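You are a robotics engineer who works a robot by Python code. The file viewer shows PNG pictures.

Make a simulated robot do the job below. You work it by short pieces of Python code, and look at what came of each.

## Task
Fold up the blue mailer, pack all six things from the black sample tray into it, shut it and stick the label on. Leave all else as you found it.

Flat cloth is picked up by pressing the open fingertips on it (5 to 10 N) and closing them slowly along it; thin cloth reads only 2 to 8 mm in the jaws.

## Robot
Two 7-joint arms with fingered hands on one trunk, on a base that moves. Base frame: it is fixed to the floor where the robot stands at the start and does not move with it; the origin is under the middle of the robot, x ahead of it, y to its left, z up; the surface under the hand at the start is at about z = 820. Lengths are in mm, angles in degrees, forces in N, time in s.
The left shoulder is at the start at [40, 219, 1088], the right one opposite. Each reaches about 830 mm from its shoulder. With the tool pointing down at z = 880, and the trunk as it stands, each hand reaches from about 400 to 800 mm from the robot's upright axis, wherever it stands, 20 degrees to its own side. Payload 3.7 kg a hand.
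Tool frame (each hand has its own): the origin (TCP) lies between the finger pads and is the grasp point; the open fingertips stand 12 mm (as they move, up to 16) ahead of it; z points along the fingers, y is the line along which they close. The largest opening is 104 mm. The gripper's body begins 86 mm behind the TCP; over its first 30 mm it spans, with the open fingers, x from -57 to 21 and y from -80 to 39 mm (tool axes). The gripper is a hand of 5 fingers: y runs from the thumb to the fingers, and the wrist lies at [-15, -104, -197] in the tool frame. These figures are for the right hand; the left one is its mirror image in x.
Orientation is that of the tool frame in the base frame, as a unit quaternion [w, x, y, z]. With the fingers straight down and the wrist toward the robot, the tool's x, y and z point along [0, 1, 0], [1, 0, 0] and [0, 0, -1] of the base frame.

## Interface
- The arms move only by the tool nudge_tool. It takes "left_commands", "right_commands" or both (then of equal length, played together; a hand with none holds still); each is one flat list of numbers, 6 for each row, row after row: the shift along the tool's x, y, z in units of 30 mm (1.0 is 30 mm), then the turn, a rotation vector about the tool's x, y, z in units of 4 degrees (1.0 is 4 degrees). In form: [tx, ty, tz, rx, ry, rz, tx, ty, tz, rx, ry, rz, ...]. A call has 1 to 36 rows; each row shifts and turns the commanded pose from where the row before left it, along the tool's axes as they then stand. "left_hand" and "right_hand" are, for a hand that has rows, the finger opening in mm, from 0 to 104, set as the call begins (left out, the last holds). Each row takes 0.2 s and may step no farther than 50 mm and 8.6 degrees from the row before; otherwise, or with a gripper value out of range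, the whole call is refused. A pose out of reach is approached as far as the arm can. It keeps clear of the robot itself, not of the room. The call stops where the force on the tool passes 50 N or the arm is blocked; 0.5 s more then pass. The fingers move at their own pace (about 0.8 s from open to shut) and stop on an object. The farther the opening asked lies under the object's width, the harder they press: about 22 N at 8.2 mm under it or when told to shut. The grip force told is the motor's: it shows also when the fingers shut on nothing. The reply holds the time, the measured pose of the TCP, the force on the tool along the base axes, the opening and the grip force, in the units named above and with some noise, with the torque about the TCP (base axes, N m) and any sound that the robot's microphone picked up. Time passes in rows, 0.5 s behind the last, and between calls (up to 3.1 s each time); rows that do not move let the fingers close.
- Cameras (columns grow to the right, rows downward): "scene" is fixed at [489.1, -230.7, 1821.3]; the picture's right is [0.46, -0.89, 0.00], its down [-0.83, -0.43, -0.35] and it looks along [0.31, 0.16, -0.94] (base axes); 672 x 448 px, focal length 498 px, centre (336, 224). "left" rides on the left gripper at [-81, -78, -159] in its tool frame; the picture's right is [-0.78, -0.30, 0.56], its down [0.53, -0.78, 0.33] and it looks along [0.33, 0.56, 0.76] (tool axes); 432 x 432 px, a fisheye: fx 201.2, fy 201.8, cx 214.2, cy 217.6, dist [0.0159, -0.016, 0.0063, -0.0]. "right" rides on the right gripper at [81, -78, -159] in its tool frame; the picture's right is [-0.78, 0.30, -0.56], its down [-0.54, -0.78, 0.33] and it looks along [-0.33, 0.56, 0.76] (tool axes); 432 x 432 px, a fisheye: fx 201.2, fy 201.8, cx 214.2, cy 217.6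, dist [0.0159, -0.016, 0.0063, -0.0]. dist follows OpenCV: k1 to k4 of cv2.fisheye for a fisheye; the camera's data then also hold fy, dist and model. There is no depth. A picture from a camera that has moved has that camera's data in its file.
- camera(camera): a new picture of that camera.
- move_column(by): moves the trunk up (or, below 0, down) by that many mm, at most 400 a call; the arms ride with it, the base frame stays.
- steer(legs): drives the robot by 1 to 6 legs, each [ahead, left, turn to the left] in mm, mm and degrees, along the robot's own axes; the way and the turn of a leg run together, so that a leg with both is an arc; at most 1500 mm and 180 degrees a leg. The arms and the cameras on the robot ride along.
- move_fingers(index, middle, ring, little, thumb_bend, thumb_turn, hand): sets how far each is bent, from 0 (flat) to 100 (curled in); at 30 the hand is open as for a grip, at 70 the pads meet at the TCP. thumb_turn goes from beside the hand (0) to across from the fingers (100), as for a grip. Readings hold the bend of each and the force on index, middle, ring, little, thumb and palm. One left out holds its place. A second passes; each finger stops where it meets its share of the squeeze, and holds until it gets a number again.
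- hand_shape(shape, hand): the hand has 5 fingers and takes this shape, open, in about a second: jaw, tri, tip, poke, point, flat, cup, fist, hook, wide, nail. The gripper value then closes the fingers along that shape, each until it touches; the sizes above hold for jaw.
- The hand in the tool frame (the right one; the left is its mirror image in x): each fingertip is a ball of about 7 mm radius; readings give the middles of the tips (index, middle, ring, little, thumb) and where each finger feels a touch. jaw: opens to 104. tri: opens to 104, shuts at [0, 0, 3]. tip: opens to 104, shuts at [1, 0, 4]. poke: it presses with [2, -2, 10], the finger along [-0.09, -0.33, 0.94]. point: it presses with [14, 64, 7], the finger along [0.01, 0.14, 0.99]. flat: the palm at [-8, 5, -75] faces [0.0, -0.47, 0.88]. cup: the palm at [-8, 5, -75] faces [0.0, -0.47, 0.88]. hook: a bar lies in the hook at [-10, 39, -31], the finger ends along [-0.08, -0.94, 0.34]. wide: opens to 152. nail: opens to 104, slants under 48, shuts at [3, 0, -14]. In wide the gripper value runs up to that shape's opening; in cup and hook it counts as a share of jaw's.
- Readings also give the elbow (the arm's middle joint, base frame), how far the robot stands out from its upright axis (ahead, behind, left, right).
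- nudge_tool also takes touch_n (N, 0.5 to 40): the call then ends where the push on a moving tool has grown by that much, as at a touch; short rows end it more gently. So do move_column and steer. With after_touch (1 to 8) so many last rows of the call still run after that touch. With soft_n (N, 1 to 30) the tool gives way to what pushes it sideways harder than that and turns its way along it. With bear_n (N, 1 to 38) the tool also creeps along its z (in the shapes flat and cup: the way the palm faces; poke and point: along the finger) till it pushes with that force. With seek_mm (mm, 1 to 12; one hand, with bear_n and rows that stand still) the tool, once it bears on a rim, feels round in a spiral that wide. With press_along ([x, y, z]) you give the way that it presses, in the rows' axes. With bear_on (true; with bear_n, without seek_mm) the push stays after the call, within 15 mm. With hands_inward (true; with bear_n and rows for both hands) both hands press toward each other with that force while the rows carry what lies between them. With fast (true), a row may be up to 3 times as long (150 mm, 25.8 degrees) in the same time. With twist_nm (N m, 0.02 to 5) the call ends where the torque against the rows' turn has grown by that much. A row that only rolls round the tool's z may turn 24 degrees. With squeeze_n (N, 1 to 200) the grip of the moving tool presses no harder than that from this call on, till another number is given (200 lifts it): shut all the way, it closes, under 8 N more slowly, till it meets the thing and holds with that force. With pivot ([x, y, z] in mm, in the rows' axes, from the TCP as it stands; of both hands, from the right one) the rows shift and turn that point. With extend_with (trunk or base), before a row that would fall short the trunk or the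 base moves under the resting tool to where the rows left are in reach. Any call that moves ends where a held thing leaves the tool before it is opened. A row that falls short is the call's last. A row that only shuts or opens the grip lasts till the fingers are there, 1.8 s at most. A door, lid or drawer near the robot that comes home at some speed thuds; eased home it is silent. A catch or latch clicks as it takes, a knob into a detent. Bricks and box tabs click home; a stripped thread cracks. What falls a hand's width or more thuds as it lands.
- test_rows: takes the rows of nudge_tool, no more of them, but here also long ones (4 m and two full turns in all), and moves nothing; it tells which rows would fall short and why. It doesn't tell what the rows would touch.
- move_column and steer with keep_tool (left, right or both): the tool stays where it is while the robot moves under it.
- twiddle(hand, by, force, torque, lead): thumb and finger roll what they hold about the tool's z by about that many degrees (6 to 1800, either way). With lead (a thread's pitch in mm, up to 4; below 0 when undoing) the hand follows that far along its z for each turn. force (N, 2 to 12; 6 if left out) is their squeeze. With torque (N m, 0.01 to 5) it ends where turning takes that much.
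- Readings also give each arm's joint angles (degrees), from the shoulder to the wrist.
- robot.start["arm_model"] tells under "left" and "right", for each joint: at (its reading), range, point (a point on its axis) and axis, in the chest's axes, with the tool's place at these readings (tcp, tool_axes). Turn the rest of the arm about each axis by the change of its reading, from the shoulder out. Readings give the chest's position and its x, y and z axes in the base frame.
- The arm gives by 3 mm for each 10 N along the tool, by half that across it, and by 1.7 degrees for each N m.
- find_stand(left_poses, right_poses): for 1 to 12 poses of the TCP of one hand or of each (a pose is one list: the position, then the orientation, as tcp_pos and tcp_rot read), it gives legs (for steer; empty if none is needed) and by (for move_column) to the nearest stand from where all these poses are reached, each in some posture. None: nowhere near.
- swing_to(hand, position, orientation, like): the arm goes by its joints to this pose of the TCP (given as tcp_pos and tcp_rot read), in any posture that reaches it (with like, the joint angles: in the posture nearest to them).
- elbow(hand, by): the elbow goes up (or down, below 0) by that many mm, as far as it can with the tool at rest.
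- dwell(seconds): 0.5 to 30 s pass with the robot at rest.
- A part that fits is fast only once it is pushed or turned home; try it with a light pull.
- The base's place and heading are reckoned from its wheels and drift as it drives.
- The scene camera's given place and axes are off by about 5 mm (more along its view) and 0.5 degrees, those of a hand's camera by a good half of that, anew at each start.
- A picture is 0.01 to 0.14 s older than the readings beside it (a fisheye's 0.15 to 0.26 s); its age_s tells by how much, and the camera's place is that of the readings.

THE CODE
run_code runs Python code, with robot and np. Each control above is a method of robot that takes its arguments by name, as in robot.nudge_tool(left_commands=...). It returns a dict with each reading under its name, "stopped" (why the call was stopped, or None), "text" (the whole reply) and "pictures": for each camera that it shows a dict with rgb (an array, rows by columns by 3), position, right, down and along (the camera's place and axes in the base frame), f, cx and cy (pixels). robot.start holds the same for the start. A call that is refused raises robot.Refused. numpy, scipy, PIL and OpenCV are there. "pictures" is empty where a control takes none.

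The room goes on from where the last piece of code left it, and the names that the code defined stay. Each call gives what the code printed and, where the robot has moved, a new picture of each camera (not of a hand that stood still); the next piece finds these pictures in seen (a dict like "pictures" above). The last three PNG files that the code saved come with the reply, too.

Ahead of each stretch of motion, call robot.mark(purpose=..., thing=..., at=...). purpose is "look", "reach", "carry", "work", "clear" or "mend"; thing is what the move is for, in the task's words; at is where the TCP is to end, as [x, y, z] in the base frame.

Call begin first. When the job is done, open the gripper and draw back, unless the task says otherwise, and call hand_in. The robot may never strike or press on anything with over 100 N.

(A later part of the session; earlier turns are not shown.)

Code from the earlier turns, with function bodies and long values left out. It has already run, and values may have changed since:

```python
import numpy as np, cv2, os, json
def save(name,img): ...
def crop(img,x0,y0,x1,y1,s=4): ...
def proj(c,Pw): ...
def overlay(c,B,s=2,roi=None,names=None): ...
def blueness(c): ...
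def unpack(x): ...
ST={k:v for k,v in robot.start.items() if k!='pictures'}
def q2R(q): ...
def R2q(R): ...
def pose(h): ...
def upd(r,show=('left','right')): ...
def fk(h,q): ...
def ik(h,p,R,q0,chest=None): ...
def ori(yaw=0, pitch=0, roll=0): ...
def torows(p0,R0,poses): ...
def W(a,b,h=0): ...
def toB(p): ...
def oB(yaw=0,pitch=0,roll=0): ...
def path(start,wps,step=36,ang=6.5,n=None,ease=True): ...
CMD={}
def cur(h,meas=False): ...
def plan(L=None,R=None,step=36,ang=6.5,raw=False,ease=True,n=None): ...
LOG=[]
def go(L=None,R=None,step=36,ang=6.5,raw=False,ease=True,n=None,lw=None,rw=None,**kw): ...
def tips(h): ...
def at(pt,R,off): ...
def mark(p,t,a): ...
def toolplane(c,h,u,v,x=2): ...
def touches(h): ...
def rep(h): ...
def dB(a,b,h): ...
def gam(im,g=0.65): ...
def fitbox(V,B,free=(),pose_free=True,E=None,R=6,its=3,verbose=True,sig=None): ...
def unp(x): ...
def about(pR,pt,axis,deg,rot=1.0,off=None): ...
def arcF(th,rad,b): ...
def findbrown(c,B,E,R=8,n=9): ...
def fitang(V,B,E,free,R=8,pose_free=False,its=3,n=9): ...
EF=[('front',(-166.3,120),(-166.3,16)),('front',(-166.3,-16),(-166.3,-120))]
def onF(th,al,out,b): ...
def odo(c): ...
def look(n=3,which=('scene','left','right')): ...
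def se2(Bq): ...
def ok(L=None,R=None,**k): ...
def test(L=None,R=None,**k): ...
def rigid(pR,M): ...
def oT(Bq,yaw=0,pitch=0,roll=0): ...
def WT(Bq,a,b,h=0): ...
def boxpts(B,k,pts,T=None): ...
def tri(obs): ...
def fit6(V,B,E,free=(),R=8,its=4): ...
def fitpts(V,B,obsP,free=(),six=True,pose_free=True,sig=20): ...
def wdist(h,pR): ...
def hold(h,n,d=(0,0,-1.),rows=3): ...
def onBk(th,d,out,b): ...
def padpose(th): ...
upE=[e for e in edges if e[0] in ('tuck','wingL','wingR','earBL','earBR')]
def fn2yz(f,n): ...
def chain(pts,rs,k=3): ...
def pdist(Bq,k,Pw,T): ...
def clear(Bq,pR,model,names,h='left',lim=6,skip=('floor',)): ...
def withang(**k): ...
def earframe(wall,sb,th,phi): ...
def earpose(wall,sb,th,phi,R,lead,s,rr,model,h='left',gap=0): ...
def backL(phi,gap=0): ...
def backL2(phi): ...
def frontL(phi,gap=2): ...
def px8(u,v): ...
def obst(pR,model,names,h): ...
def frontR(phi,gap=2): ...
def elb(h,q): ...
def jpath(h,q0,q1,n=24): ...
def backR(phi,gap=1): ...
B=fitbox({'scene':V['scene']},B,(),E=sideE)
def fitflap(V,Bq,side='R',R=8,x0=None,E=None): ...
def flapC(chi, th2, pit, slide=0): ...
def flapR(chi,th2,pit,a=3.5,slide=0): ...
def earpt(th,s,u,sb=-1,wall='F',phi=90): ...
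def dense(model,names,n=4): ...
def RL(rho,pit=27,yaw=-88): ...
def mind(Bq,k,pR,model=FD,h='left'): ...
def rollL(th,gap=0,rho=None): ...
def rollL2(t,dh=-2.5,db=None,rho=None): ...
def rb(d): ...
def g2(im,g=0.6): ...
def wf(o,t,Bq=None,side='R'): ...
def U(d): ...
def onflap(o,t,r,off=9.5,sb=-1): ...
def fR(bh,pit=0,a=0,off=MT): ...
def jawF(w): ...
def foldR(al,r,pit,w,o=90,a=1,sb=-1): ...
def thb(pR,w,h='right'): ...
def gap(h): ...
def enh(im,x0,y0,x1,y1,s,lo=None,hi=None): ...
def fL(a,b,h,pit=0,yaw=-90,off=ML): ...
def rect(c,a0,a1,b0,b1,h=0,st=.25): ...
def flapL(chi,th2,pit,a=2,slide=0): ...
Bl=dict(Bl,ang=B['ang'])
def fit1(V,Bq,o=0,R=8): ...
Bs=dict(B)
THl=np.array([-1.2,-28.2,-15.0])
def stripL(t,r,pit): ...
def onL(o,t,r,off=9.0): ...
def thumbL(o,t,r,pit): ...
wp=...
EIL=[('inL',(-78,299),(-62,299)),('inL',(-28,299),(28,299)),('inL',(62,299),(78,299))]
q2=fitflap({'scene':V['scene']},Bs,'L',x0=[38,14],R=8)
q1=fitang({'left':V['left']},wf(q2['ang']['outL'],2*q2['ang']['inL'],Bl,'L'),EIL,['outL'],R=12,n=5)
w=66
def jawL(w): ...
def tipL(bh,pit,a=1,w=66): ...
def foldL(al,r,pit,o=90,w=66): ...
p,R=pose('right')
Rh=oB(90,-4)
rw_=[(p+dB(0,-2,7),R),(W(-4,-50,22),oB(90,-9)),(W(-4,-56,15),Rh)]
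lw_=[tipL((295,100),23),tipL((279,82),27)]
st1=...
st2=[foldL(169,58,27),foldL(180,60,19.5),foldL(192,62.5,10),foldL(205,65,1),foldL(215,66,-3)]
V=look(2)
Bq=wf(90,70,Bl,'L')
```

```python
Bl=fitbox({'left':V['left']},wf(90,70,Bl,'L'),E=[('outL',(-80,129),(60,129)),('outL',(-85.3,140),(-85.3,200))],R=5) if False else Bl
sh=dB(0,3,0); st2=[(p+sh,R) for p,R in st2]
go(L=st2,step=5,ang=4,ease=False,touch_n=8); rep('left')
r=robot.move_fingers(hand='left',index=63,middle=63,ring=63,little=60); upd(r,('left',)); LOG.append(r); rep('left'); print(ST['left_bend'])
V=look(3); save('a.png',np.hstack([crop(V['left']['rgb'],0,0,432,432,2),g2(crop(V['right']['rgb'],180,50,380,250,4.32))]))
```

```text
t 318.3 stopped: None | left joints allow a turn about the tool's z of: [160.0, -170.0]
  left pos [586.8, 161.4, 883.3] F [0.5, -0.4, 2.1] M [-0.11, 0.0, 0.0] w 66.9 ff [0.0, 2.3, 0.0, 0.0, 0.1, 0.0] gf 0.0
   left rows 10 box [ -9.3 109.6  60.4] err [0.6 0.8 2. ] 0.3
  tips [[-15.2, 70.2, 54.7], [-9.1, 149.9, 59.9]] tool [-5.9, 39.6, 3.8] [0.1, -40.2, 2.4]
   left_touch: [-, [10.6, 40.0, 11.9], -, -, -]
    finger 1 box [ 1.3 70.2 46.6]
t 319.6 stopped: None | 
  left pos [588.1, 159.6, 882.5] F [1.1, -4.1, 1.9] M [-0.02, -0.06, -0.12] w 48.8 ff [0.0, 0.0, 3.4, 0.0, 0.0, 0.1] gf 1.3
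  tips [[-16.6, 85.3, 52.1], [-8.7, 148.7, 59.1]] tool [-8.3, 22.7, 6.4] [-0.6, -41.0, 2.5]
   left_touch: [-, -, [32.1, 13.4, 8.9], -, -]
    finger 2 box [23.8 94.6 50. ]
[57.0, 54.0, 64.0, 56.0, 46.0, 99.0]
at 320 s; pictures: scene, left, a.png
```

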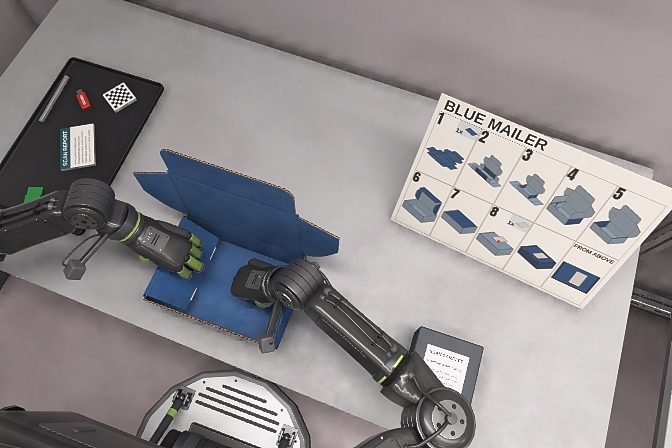

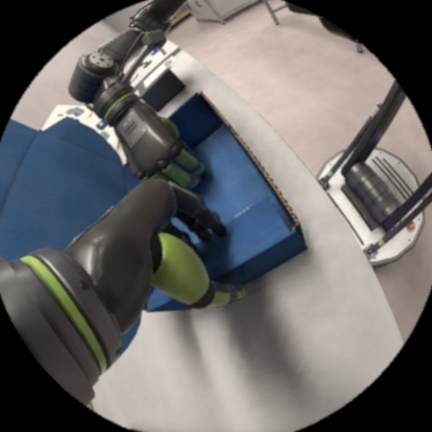

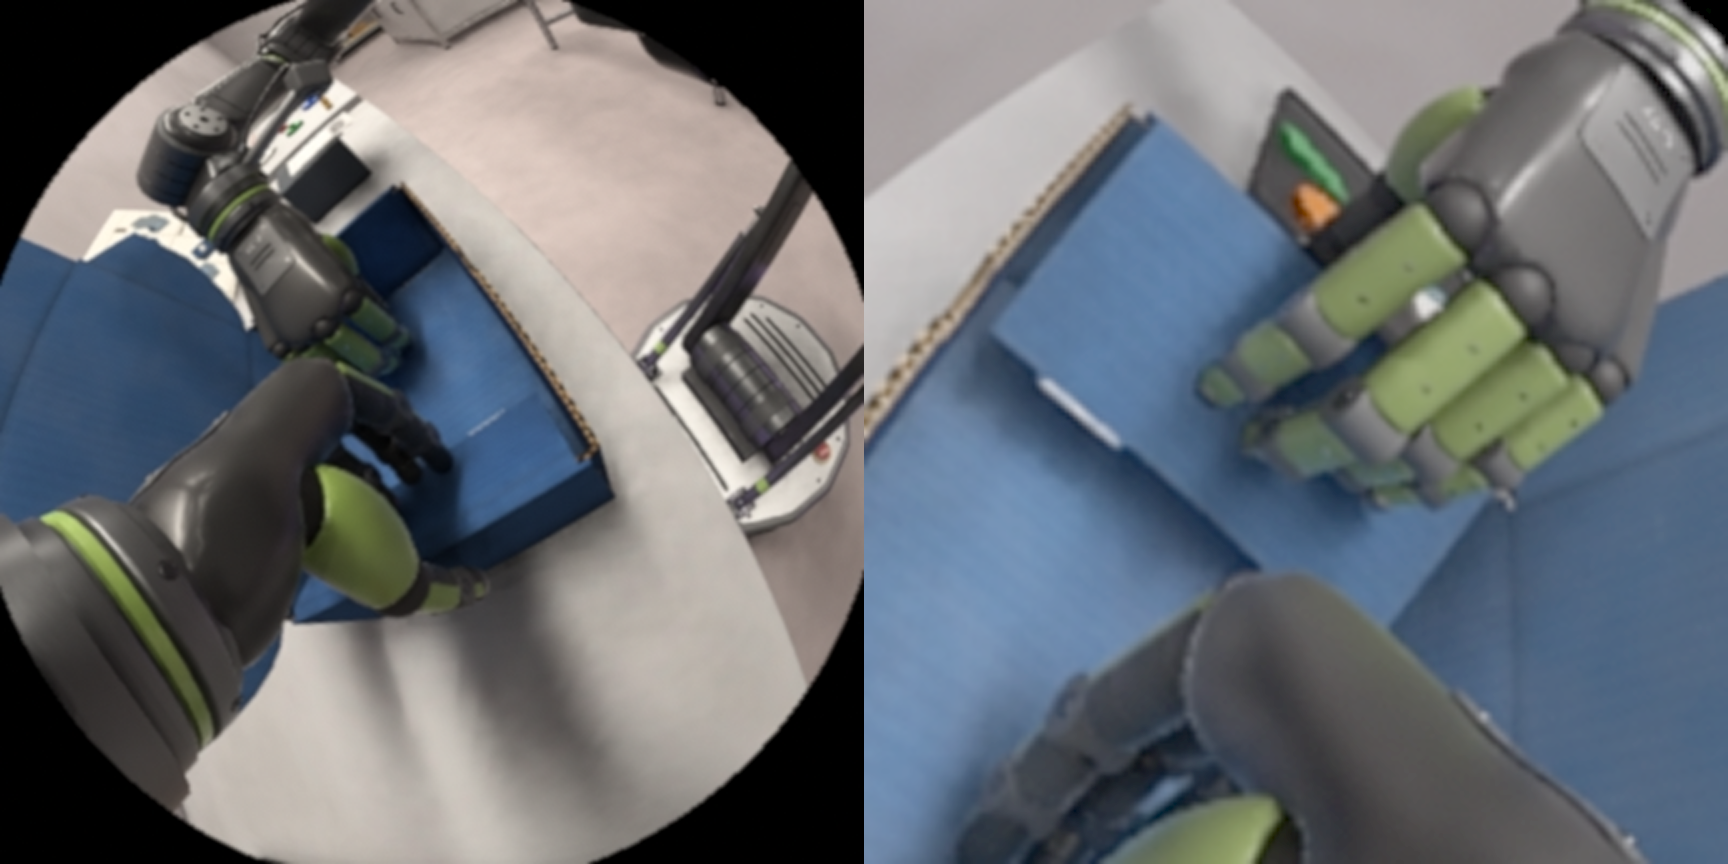

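```python
import inspect
rep('left'); rep('right')
print(B)
```

```text
  tips [[-16.6, 85.3, 52.1], [-8.7, 148.7, 59.1]] tool [-8.3, 22.7, 6.4] [-0.6, -41.0, 2.5]
   left_touch: [-, -, [32.1, 13.4, 8.9], -, -]
    finger 2 box [23.8 94.6 50. ]
  tips [[-11.1, -50.7, 8.0], [-5.8, -66.0, 9.2]] tool [5.4, 5.9, 1.9] [0.1, -9.5, 1.7]
   right_touch: [[9.8, 5.5, 10.2], [-6.4, 6.0, 10.6], -, -, [3.8, -12.3, 12.3]]
    finger 0 box [-15.5 -51.7  -0.3]
    finger 1 box [  0.7 -51.2  -0.7]
    finger 4 box [ -9.4 -69.6  -1.2]
{'x': np.float64(610.5674765628362), 'y': np.float64(54.012245526540866), 'yaw': np.float64(7.652723381959427), 'z': np.float64(822.9213464283334), 's': np.float64(0.9821499328335627), 'ang': {'front': 85.4, 'earFL': 88, 'earFR': 90, 'back': 85, 'lid': -0.5, 'wingL': np.float64(6.544982641219615), 'earBL': 88, 'earBR': 90, 'outR': 90, 'topR': 90, 'inR': 90, 'outL': 34, 'topL': 6.7, 'inL': 6.7}}
at 320 s; pictures: none, as the robot has not moved
```

```python
V=look(3)
print(V.keys() if hasattr(V,'keys') else type(V))
```

```text
dict_keys(['scene', 'left', 'right'])
at 320 s; pictures: none, as the robot has not moved
```

```python
save('s.png',crop(V['scene']['rgb'],130,100,430,330,4))
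save('l.png',g2(crop(V['left']['rgb'],0,0,432,432,2),0.7))
save('r.png',g2(crop(V['right']['rgb'],0,0,432,432,2),0.7))
for k in ST:
    if k.startswith('left'): print(k,ST[k])
```

```text
left_tcp_pos [588.1, 159.6, 882.5]
left_tcp_rot [-0.024, 0.998, 0.065, -0.002]
left_wrist_force [1.1, -4.1, 1.9]
left_moment [-0.02, -0.06, -0.12]
left_grip_width 48.8
left_finger_force 1.3
left_shape fingers
left_bend [57.0, 54.0, 64.0, 56.0, 46.0, 99.0]
left_finger forces [0.0, 0.0, 3.4, 0.0, 0.0, 0.1]
left_fingertips [[-8.3, 22.7, 6.4], [11.8, 26.2, 5.4], [27.3, 15.8, 1.3], [43.6, 25.9, -10.9], [-0.6, -41.0, 2.5]]
left_joint angles [61.7, 44.4, -55.3, 115.1, 93.1, -80.3, -27.2]
left_elbow [410.0, 468.2, 986.8]
left joints allow a turn about the tool's z of [160.0, -170.0]
left_touch [None, None, [32.1, 13.4, 8.9], None, None]
left_mean force [0.42, -2.22, 1.6]
left_still pressing with 28
left hand out of reach, approached as far as the arm can row 4 (row 4: joint 4 at its end (1 is at the shoulder); short by 8.0 mm and 2.0 degrees)
at 320 s; pictures: s.png, l.png, r.png
```

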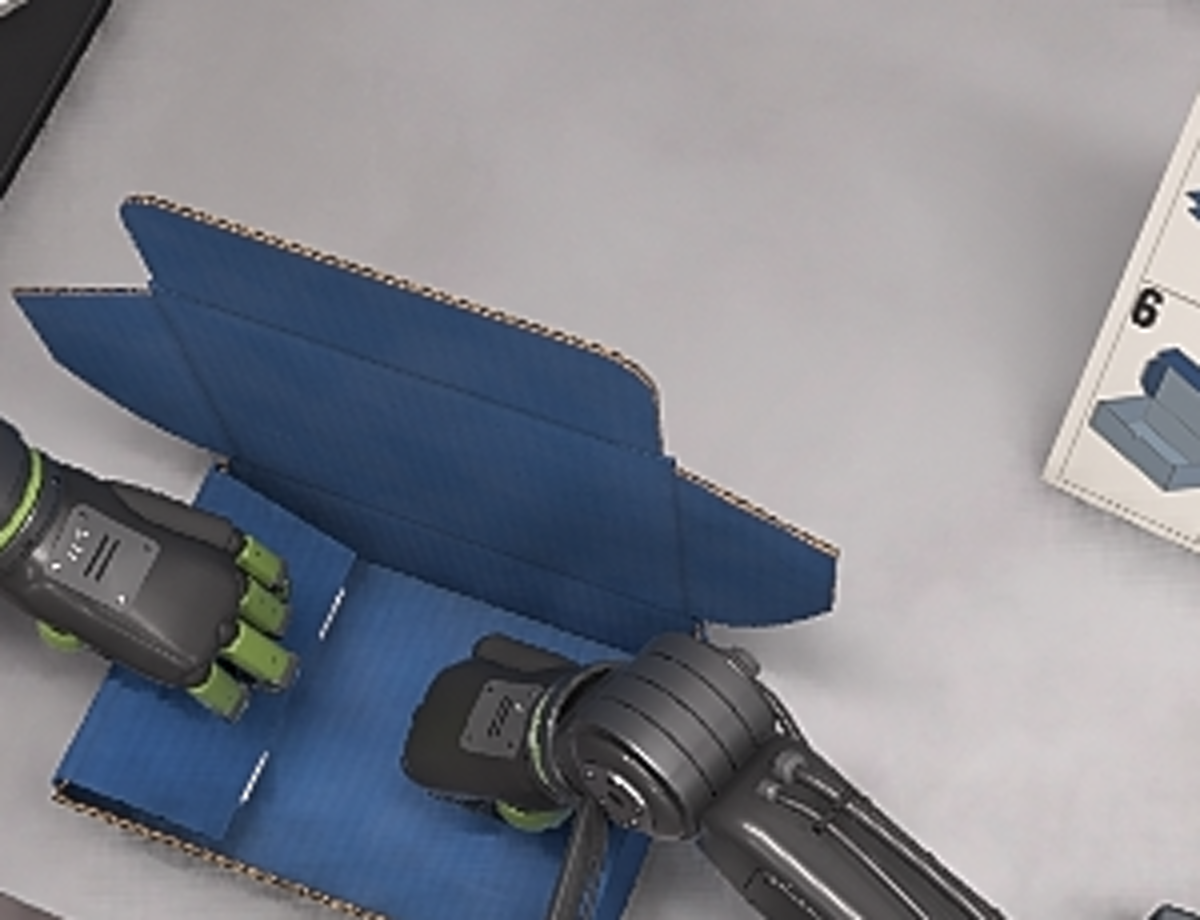

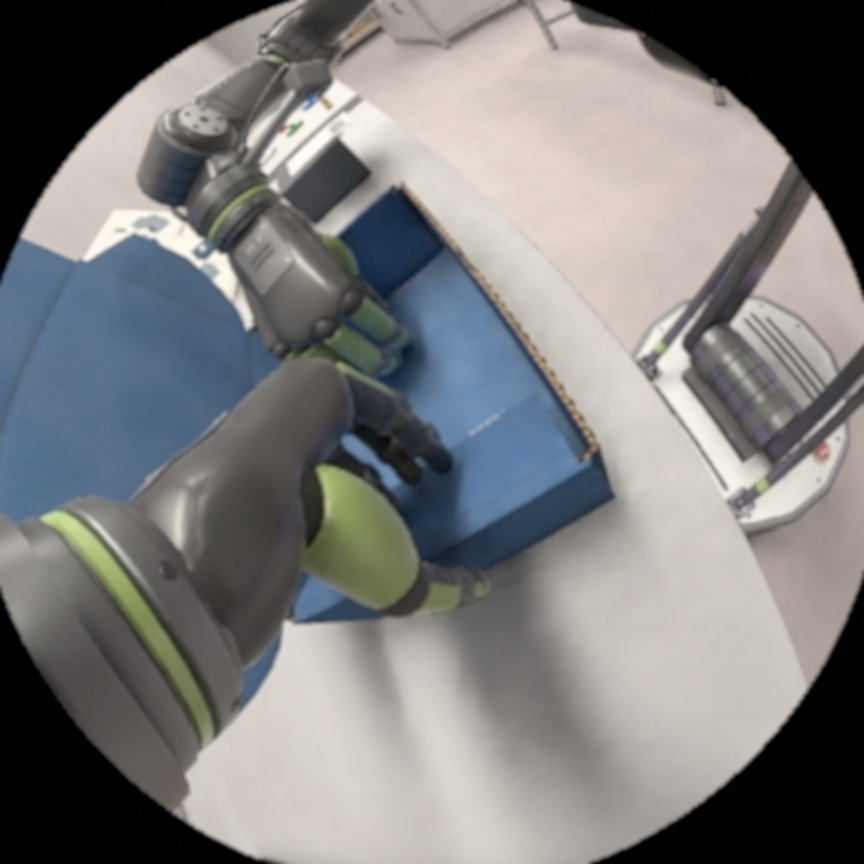

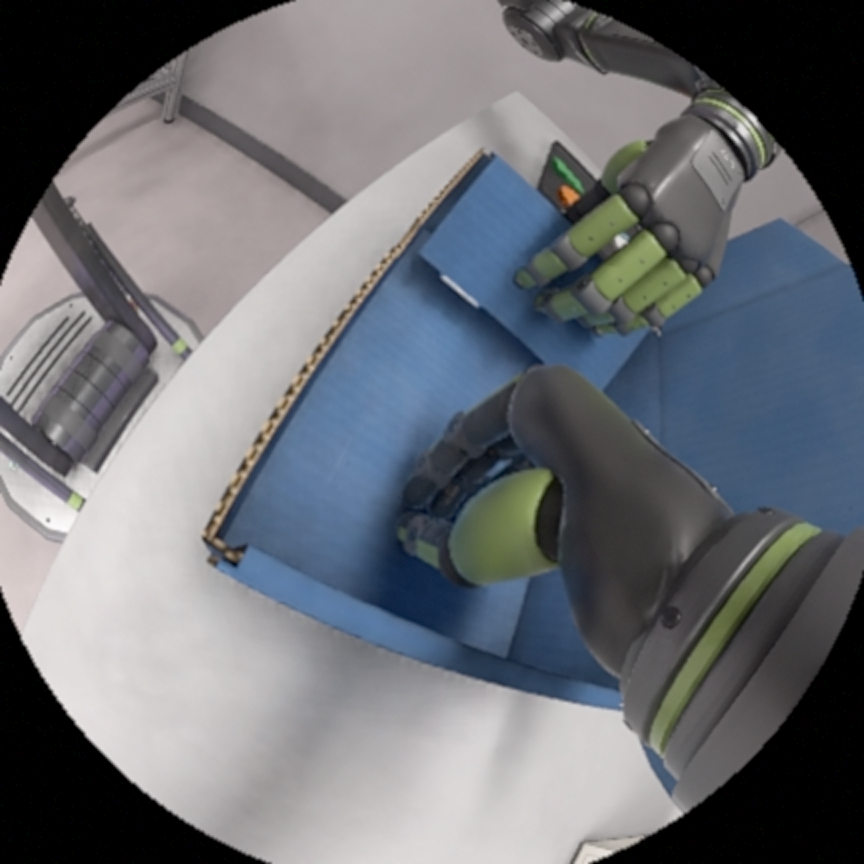

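```python
V8=look(8,('left','right'))
save('l.png',g2(crop(V8['left']['rgb'],165,80,255,170,10),0.6))
save('r.png',g2(crop(V8['right']['rgb'],90,230,330,370,5),0.7))
c=V8['left']
for a in (-59,-30,30,59):
    print(a,proj(c,W(a,-118+7,1)))
```

```text
-59 [213.59 132.52]
-30 [201.1  142.64]
30 [176.91 163.25]
59 [166.2  172.81]
at 320 s; pictures: l.png, r.png
```

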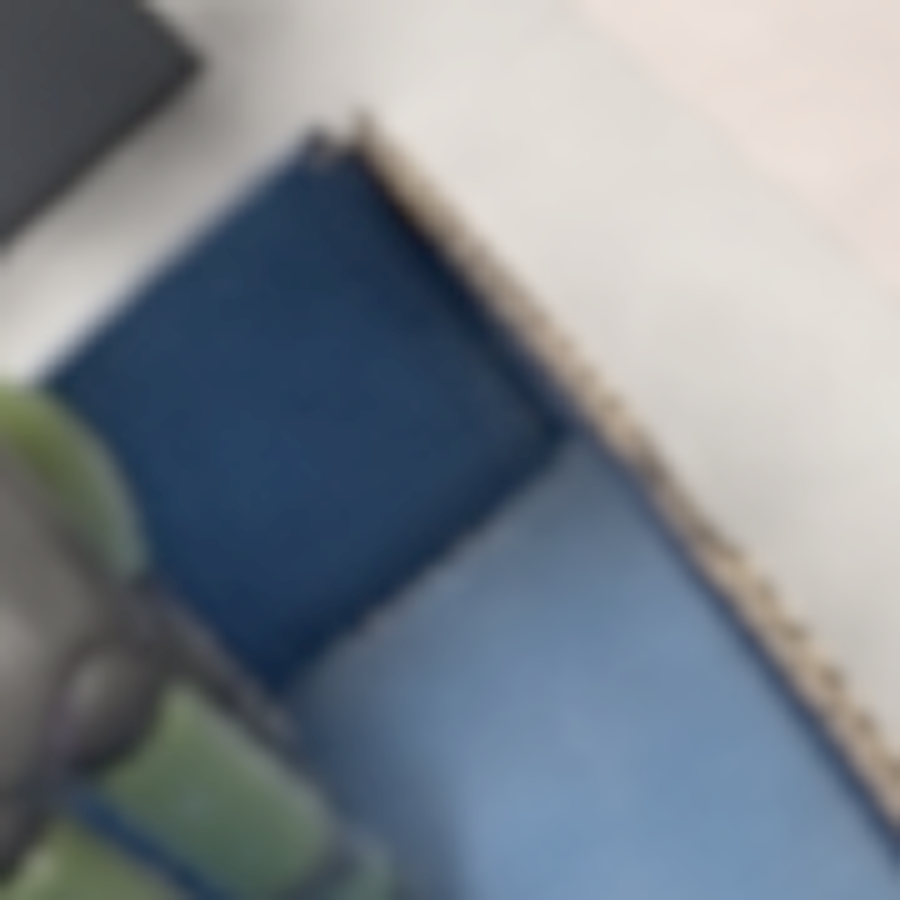

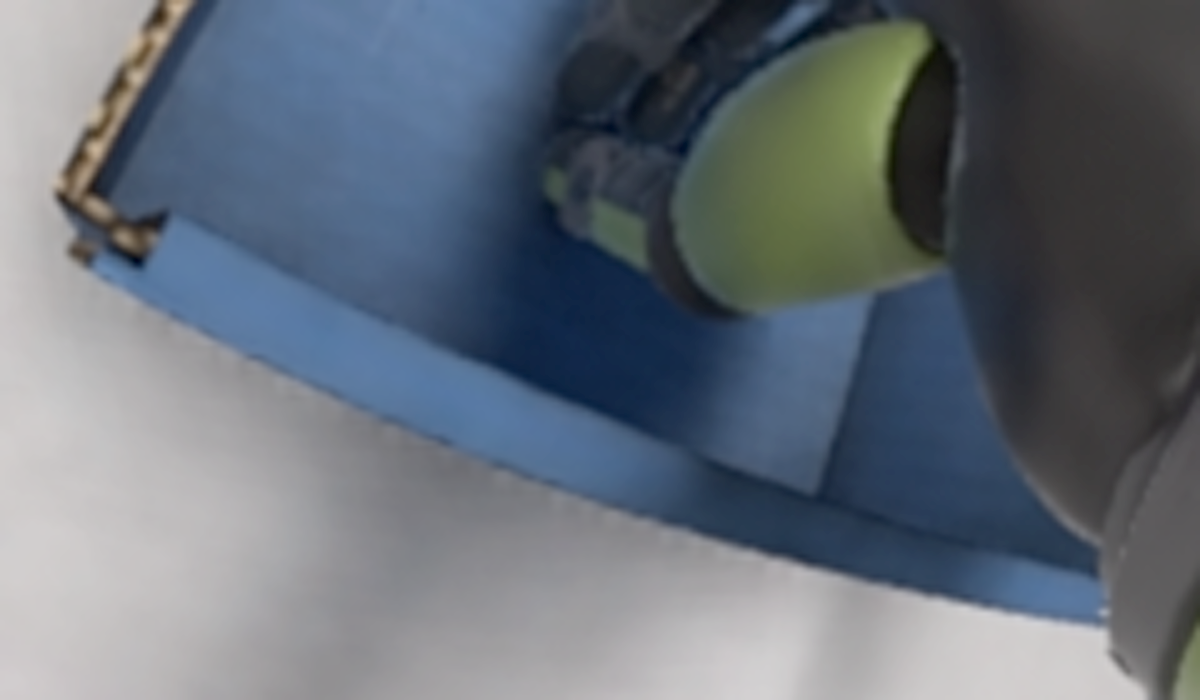

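```python
off=np.array([11,17,4.])
p1=at(W(2,95,36),oB(-90,-7),off); p2=at(W(2,101,20),oB(-90,-10),off)
print(toB(p1[0]),toB(p2[0]))
if ok(L=[p1,p2],step=9,ang=3):
    mark('work','left inner wall of the mailer',p2[0])
    r=go(L=[p1,p2],step=9,ang=3); rep('left'); print(ST['left_fingertips'],ST['left_bend'],gap('left'))
```

```text
[ -9.   111.39  42.04] [ -9.   117.05  26.89]
5 rows: every row is in reach
t 321.2 stopped: None | left joints allow a turn about the tool's z of: [170.0, -170.0]
  left pos [586.5, 168.4, 850.5] F [-0.2, -1.5, 0.9] M [-0.01, -0.02, -0.05] w 46.1 ff [1.0, 0.0, 1.2, 0.1, 0.1, 0.0] gf 1.3
   left rows 5 box [ -8.6 116.6  27.6] err [ 0.4 -0.4  0.7] 0.1
  tips [[-17.4, 97.6, 17.8], [-9.2, 157.4, 32.2]] tool [-8.7, 20.4, 6.3] [-0.6, -41.0, 2.5]
   left_touch: [[-7.9, 15.1, 9.3], -, [27.8, 12.3, 2.5], -, -]
    finger 0 box [-16.6 103.3  15.8]
    finger 2 box [ 19.2 104.9  22.9]
[[-8.7, 20.4, 6.3], [11.8, 26.2, 5.4], [27.5, 15.7, -0.4], [42.4, 22.2, -12.6], [-0.6, -41.0, 2.5]] [58.0, 54.0, 63.0, 60.0, 47.0, 99.0] [48.8 54.7 45.4]
at 321 s; pictures: scene, left
```

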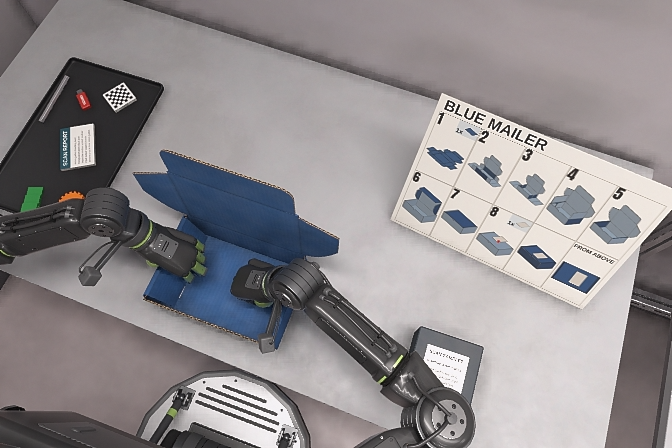

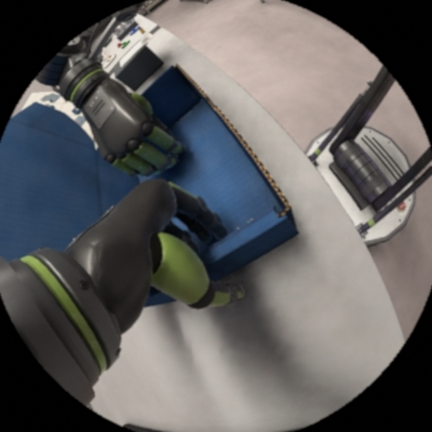

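```python
p0,R0=cur('left')
seq=[(p0+dB(0,1,0)*d,R0) for d in (0,0,0.5,1,2,3,4,5,6,6)]
mark('work','left inner wall of the mailer',seq[-1][0])
r=go(L=seq,raw=True,lw=0,squeeze_n=200); rep('left'); print(ST['left_fingertips'],ST['left_bend'],gap('left'))
```

```text
t 324.7 stopped: None | left joints allow a turn about the tool's z of: [170.0, -170.0]
  left pos [587.0, 176.0, 849.6] F [-0.1, 3.4, 1.2] M [-0.05, 0.01, 0.01] w 7.3 ff [9.9, 3.4, 0.1, 0.0, 17.4, 0.0] gf 21.6
   left rows 10 box [ -7.1 124.   26.7] err [ 1.7  1.2 -0.2] 0.1
  tips [[-13.0, 118.9, 22.8], [-7.0, 138.8, 26.3]] tool [-5.9, 5.7, 2.9] [0.1, -14.5, 2.9]
   left_touch: [[-6.3, 1.0, 4.1], [9.9, 1.2, 2.5], -, -, [-0.6, -9.0, 0.7]]
    finger 0 box [-13.4 123.8  22.5]
    finger 1 box [  2.8 123.3  24. ]
    finger 4 box [ -7.7 133.   27.6]
[[-5.9, 5.7, 2.9], [9.3, 5.6, 2.3], [26.9, 8.1, -0.9], [42.8, 5.1, -12.8], [0.1, -14.5, 2.9]] [71.0, 71.0, 70.0, 71.0, 63.0, 100.0] [ 8.9  8.9 11.9]
at 325 s; pictures: scene, left
```

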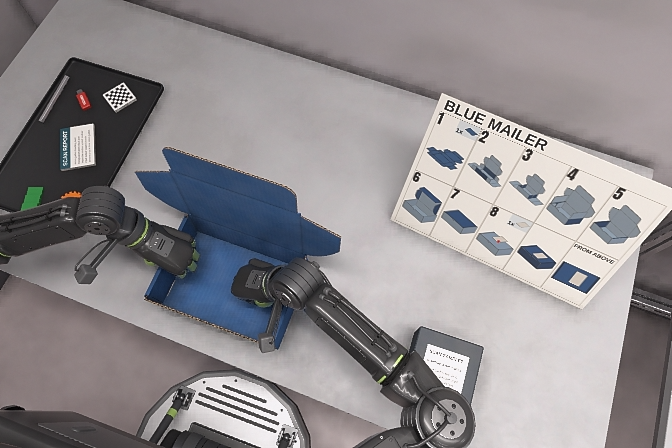

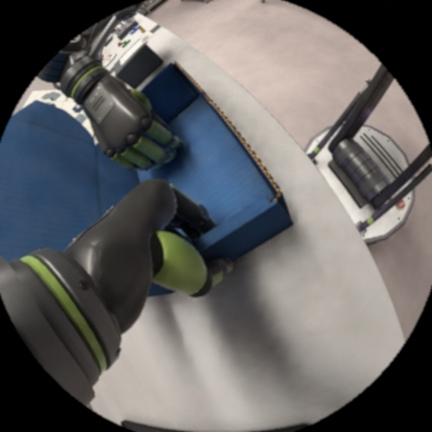

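```python
V=look(6)
save('s.png',crop(V['scene']['rgb'],120,130,370,350,4))
save('l.png',g2(crop(V['left']['rgb'],170,150,310,290,6),0.6))
save('r.png',g2(crop(V['right']['rgb'],200,50,360,200,6),0.6))
print(LOG[-1]['text'])
```

```text
clock: 324.7
left_tcp_pos: [587.0, 176.0, 849.6]
left_tcp_rot: [-0.087, 0.994, 0.067, -0.006]
left_wrist_force: [-0.1, 3.4, 1.2]
left_moment: [-0.05, 0.01, 0.01]
left_grip_width: 7.3
left_finger_force: 21.6
left_shape: jaw
left_bend: [71.0, 71.0, 70.0, 71.0, 63.0, 100.0]
left_finger forces: [9.9, 3.4, 0.1, 0.0, 17.4, 0.0]
left_fingertips: [[-5.9, 5.7, 2.9], [9.3, 5.6, 2.3], [26.9, 8.1, -0.9], [42.8, 5.1, -12.8], [0.1, -14.5, 2.9]]
left_touch: [[-6.3, 1.0, 4.1], [9.9, 1.2, 2.5], -, -, [-0.6, -9.0, 0.7]]
left_joint angles: [61.3, 43.9, -59.4, 114.6, 87.4, -82.8, -26.7]
left_elbow: [414.4, 463.3, 982.9]
right_tcp_pos: [613.0, -2.6, 832.6]
right_tcp_rot: [0.004, -0.068, 0.997, -0.036]
right_wrist_force: [-0.9, 1.0, 28.9]
right_still pressing with: 30
right_moment: [-0.11, 0.11, -0.01]
right_grip_width: 6.1
right_finger_force: 1.6
right_shape: jaw
right_bend: [71.0, 70.0, 68.0, 68.0, 68.0, 100.0]
right_finger forces: [11.7, 3.3, 0.0, 0.0, 14.2, 0.0]
right_fingertips: [[6.2, 4.7, 1.5], [-10.1, 8.8, 3.3], [-28.0, 9.3, -0.5], [-42.9, 12.5, -12.2], [-0.3, -9.5, 2.1]]
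right_touch: [[8.8, 5.1, 9.8], [-6.8, 5.6, 10.0], -, -, [4.3, -14.1, 12.1]]
right_joint angles: [71.1, 43.0, -76.9, 113.8, 89.4, -64.8, -22.7]
right_elbow: [554.9, -374.0, 1014.0]
left joints allow a turn about the tool's z of: [170.0, -170.0]
trunk travel left (down, up): [-326.0, 145.0]
robot x, y, heading: [221.0, 6.0, 8.6]
stands out: [449.0, 387.0, 502.0, 488.0]
chest position: [222.8, 4.7, 1089.5]
chest axes: [[0.989, 0.1482, 0.0008], [-0.1482, 0.989, -0.0012], [-0.0009, 0.0011, 1.0]]
at 325 s; pictures: s.png, l.png, r.png
```

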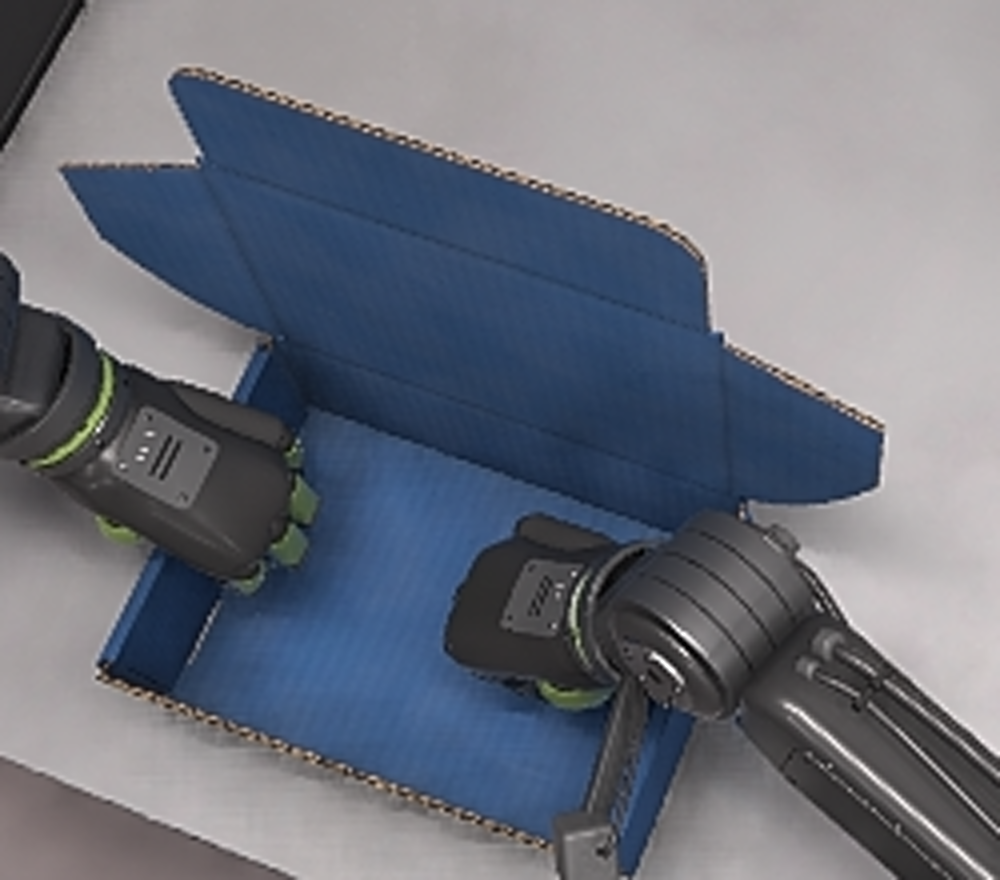

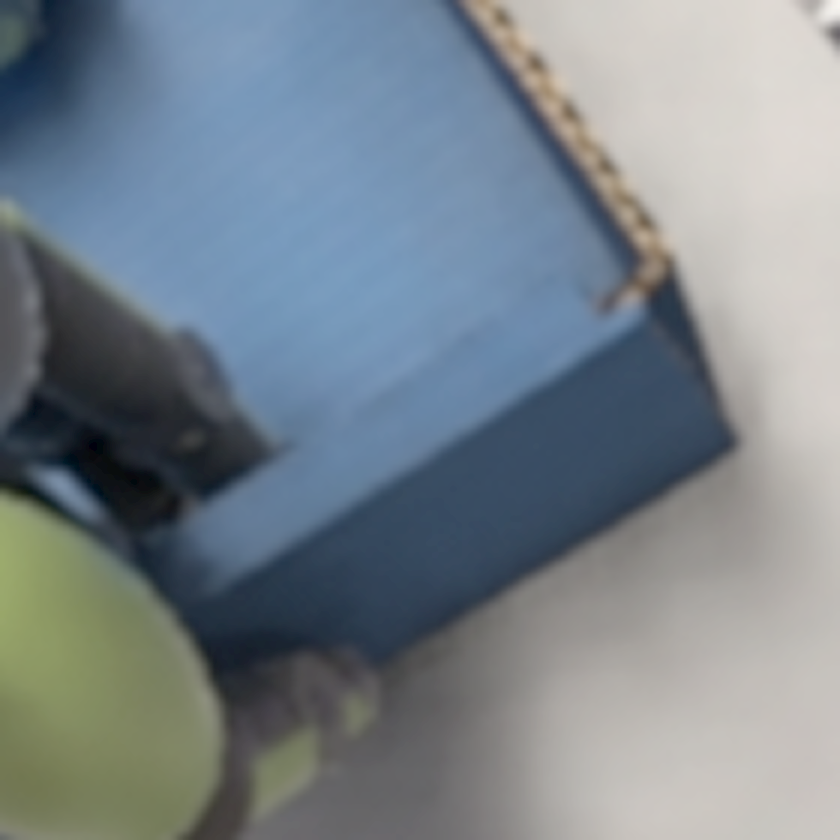

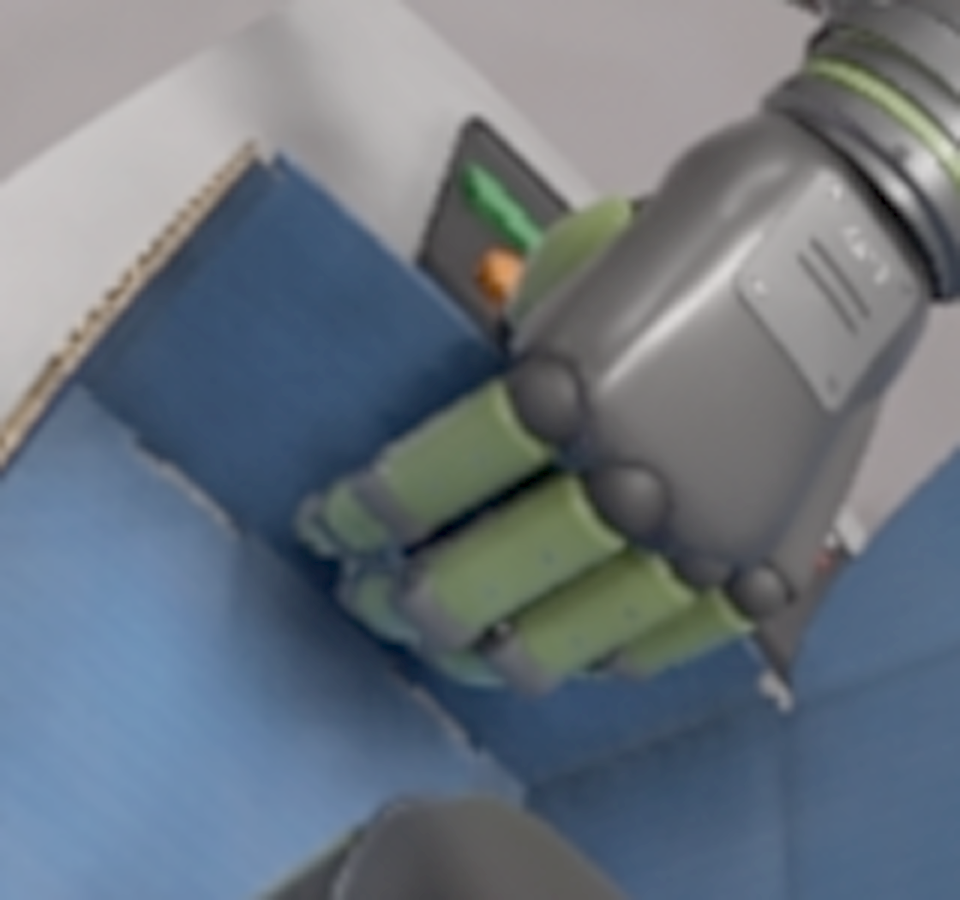

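```python
offp=np.array([7,-4,2.5])
print(toB(pose('left')[0]+pose('left')[1]@offp))
q1=at(W(-1,129.5,19),oB(-90,-2),offp); q2=at(W(-1,130.5,14),oB(-90,7),offp)
print(toB(q1[0]),toB(q2[0]))
if ok(L=[q1,q2],step=4,ang=3):
    mark('work','left inner wall of the mailer',q2[0])
    r=go(L=[q1,q2],step=4,ang=3,lw=0,squeeze_n=9); rep('left'); print(ST['left_fingertips'],ST['left_bend'],gap('left'))
```

```text
[ -0.12 128.42  24.91]
[ -8.   125.42  21.36] [ -8.   126.83  16.97]
7 rows: every row is in reach
t 326.6 stopped: None | left joints allow a turn about the tool's z of: [160.0, -170.0]
  left pos [586.4, 179.9, 843.9] F [0.2, -1.1, 6.4] M [0.1, -0.03, -0.16] w 8.4 ff [3.7, 0.9, 0.0, 3.5, 7.2, 0.0] gf 9.3
   left rows 7 box [ -7.2 128.   21. ] err [0.7 1.2 4. ] 0.6
  tips [[-13.3, 121.6, 17.9], [-7.0, 142.0, 16.3]] tool [-6.1, 6.0, 3.8] [0.1, -14.5, 2.9]
   left_touch: [[-6.3, 1.5, 3.1], [10.5, 1.0, 2.2], -, [43.5, 2.6, -12.2], [0.0, -8.0, 2.6]]
    finger 0 box [-13.5 126.2  18. ]
    finger 1 box [  3.3 126.7  19. ]
    finger 3 box [ 36.2 126.6  33.8]
    finger 4 box [ -7.1 135.6  17.4]
[[-6.1, 6.0, 3.8], [11.2, 7.4, 3.1], [26.5, 8.1, 0.1], [43.3, 6.7, -11.5], [0.1, -14.5, 2.9]] [70.0, 70.0, 70.0, 70.0, 63.0, 100.0] [ 9.4 10.8 11.3]
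at 327 s; pictures: scene, left
```

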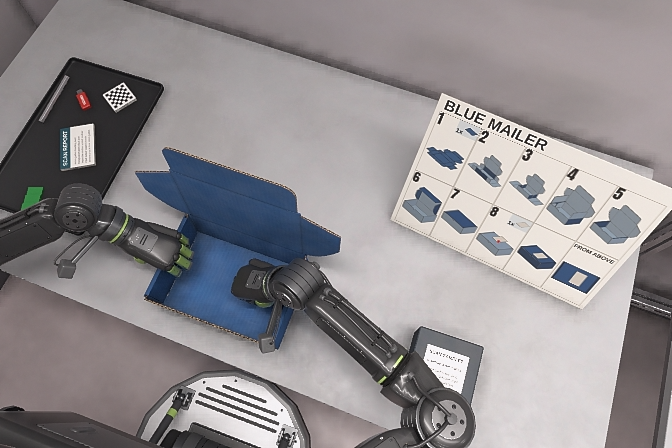

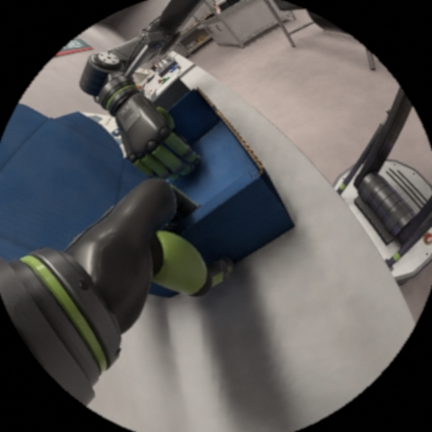

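```python
def press(h,n,d=(0,0,-1.),rows=6,**kw):
    R=pose(h)[1]; r=robot.nudge_tool(**{h+'_commands':[0]*6*rows},bear_n=n,press_along=[float(v) for v in R.T@np.array(d)],**kw); upd(r,(h,)); LOG.append(r); print('   box',np.round(toB(pose(h)[0]),1)); rep(h); CMD.pop(h,None); return r
mark('work','left inner wall of the mailer',pose('left')[0]+[0,0,-8])
r=press('left',30,rows=6)
print([k for k in r if 'sound' in k or 'hear' in k])
```

```text
t 328.3 stopped: None | left joints allow a turn about the tool's z of: [160.0, -170.0]
  left pos [586.7, 176.7, 832.9] F [-1.1, 0.5, 28.5] M [-0.06, 0.16, -0.01] w 10.3 ff [21.4, 0.3, 0.1, 1.9, 12.4, 0.1] gf 9.1
   box [ -7.3 124.8  10. ]
  tips [[-13.0, 118.3, 7.2], [-7.2, 138.8, 5.2]] tool [-5.7, 6.1, 3.6] [0.1, -14.5, 2.9]
   left_touch: [[-10.8, 6.5, 10.3], [10.9, 0.8, 1.8], -, [43.1, 1.7, -12.0], [-1.3, -11.8, 4.5]]
    finger 0 box [-18.  117.    0.5]
    finger 1 box [  3.6 123.7   8.4]
    finger 3 box [ 35.6 124.7  22.6]
    finger 4 box [ -8.5 135.9   3.9]
[]
at 328 s; pictures: scene, left
```

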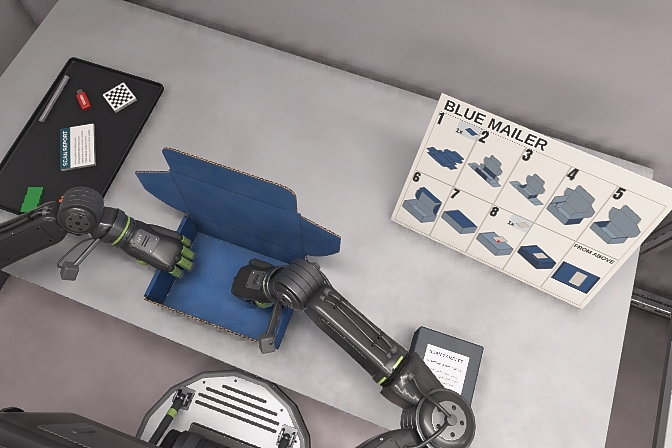

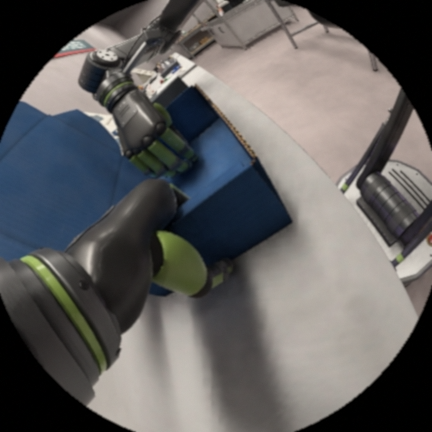

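```python
V=look(6)
save('l.png',g2(crop(V['left']['rgb'],110,110,310,310,4),0.6))
c=V['right']; save('r.png',g2(crop(c['rgb'],200,50,380,200,6),0.6))
save('s.png',crop(V['scene']['rgb'],110,190,240,330,7))
print(toB(V['left']['position']),toB(V['right']['position']))
```

```text
[-88.88 226.7  155.95] [ -84.91 -127.31  173.68]
at 328 s; pictures: l.png, r.png, s.png
```

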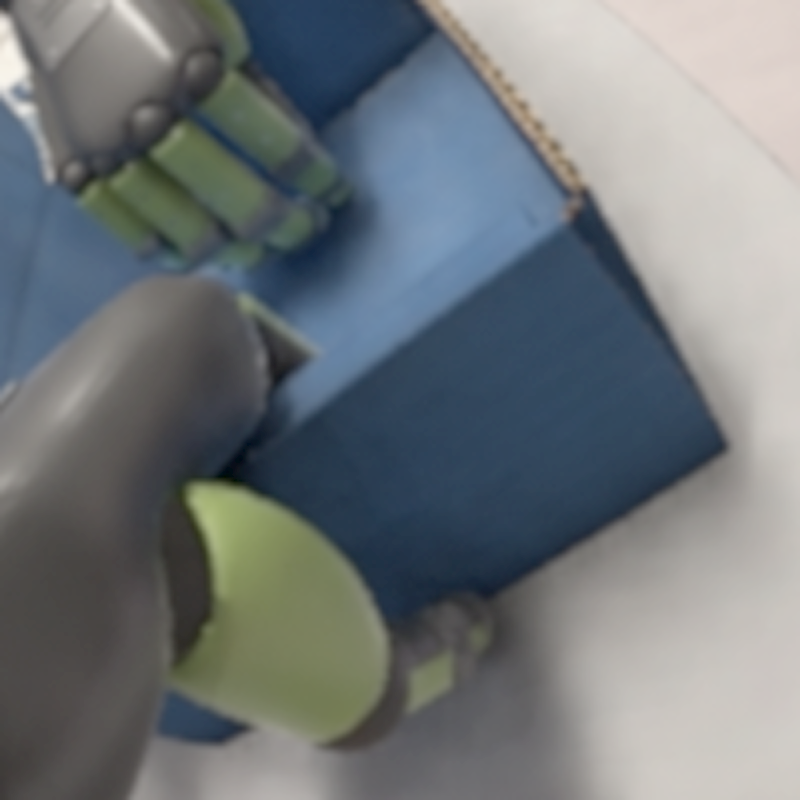

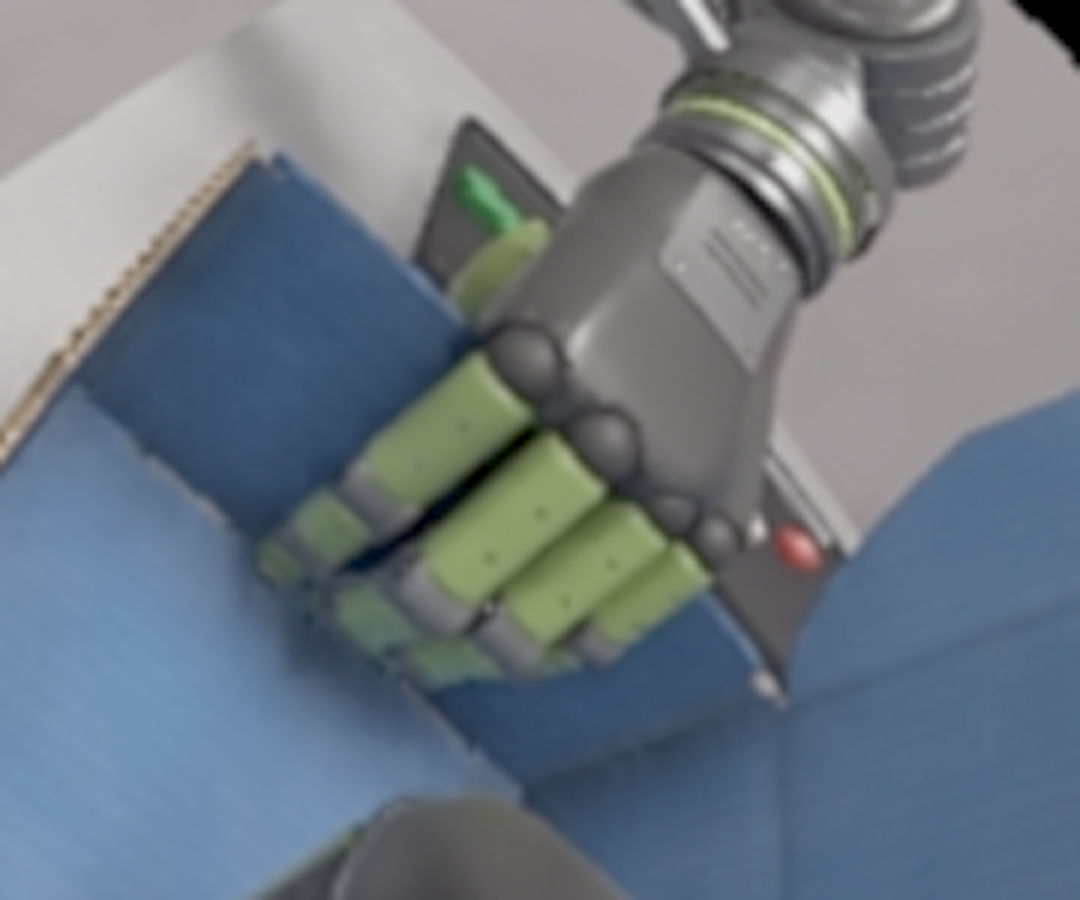

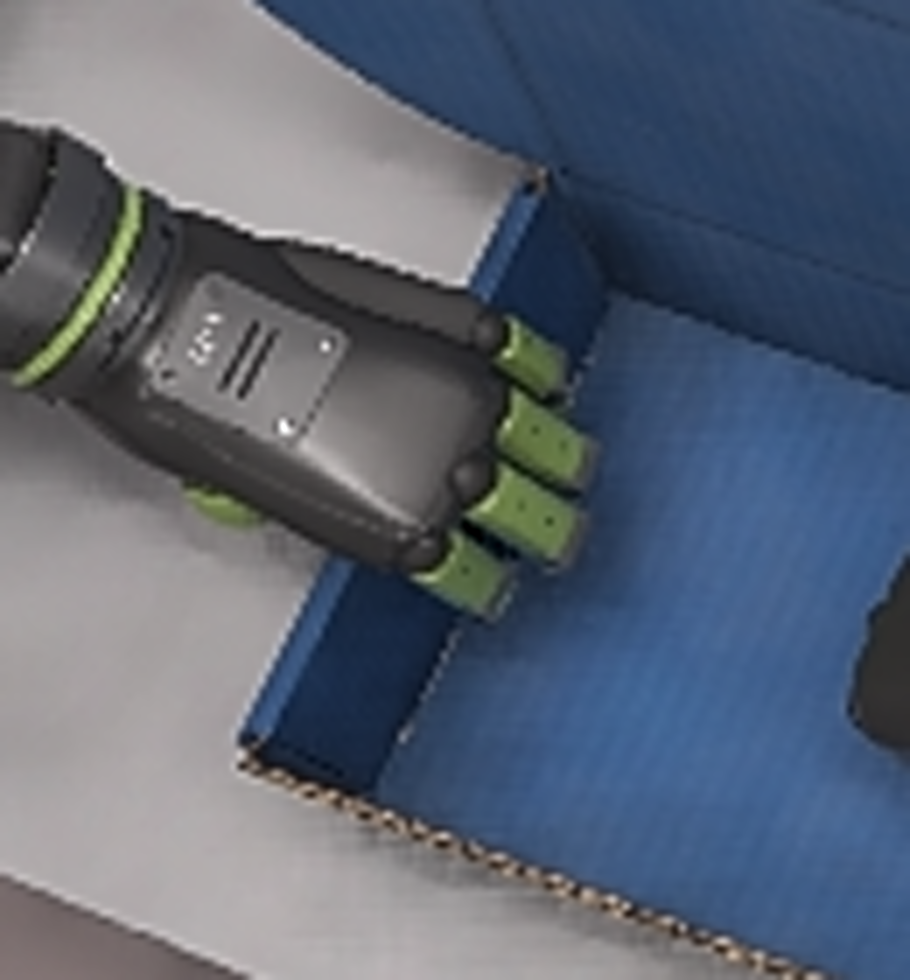

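```python
Vprev=V
print([i for i,r in enumerate(LOG) if 'lick' in r['text'] or 'sound' in r['text'] or 'heard' in r['text']])
p0,R0=pose('left'); pt=p0+R0@np.array([0,-4,6.])
seq=[about((p0,R0),pt,dB(1,0,0),-d) for d in (2,4,6,8,9,9,9,9)]
print([np.round(toB(s[0]+s[1]@np.array([0,0,-100.])),1) for s in (seq[0],seq[-1])])
```

```text
[]
[array([ -8.4, 141.7, 108.7]), array([ -8.4, 154.4, 106.2])]
at 328 s; pictures: none, as the robot has not moved
```

```python
mark('work','left inner wall of the mailer',seq[-1][0])
r=go(L=seq,raw=True,bear_n=32,press_along=[float(v) for v in R0.T@np.array([0,0,-1.])]); rep('left'); print(gap('left'))
V=look(6,('right',)); c=V['right']
save('r.png',np.hstack([g2(crop(x['right']['rgb'],200,60,280,160,8),0.6) for x in (Vprev,V)]))
```

```text
t 330.4 stopped: None | left joints allow a turn about the tool's z of: [150.0, -180.0]
  left pos [586.2, 180.2, 833.9] F [-0.3, -4.7, 33.6] M [1.83, 0.26, -0.92] w 12.1 ff [3.9, 0.6, 0.0, 19.4, 45.0, 0.1] gf 8.9
   left rows 8 box [ -7.3 128.3  11. ] err [-0.4  2.5  0.6] 3.9
  tips [[-12.7, 121.8, 7.9], [-7.6, 141.3, 8.1]] tool [-5.2, 5.8, 4.4] [-0.6, -13.3, -0.1]
   left_touch: [[-6.8, 1.0, 2.5], [10.8, 1.0, 1.1], -, [48.6, 14.7, -65.9], [-2.9, -13.2, 7.8]]
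    finger 0 box [-14.1 126.9   8.7]
    finger 1 box [  3.4 126.8  10.3]
    finger 3 box [ 40.2 127.7  79.3]
    finger 4 box [ -9.8 139.5   0.4]
[ 8.5 10.2 10.6]
at 330 s; pictures: scene, left, r.png
```

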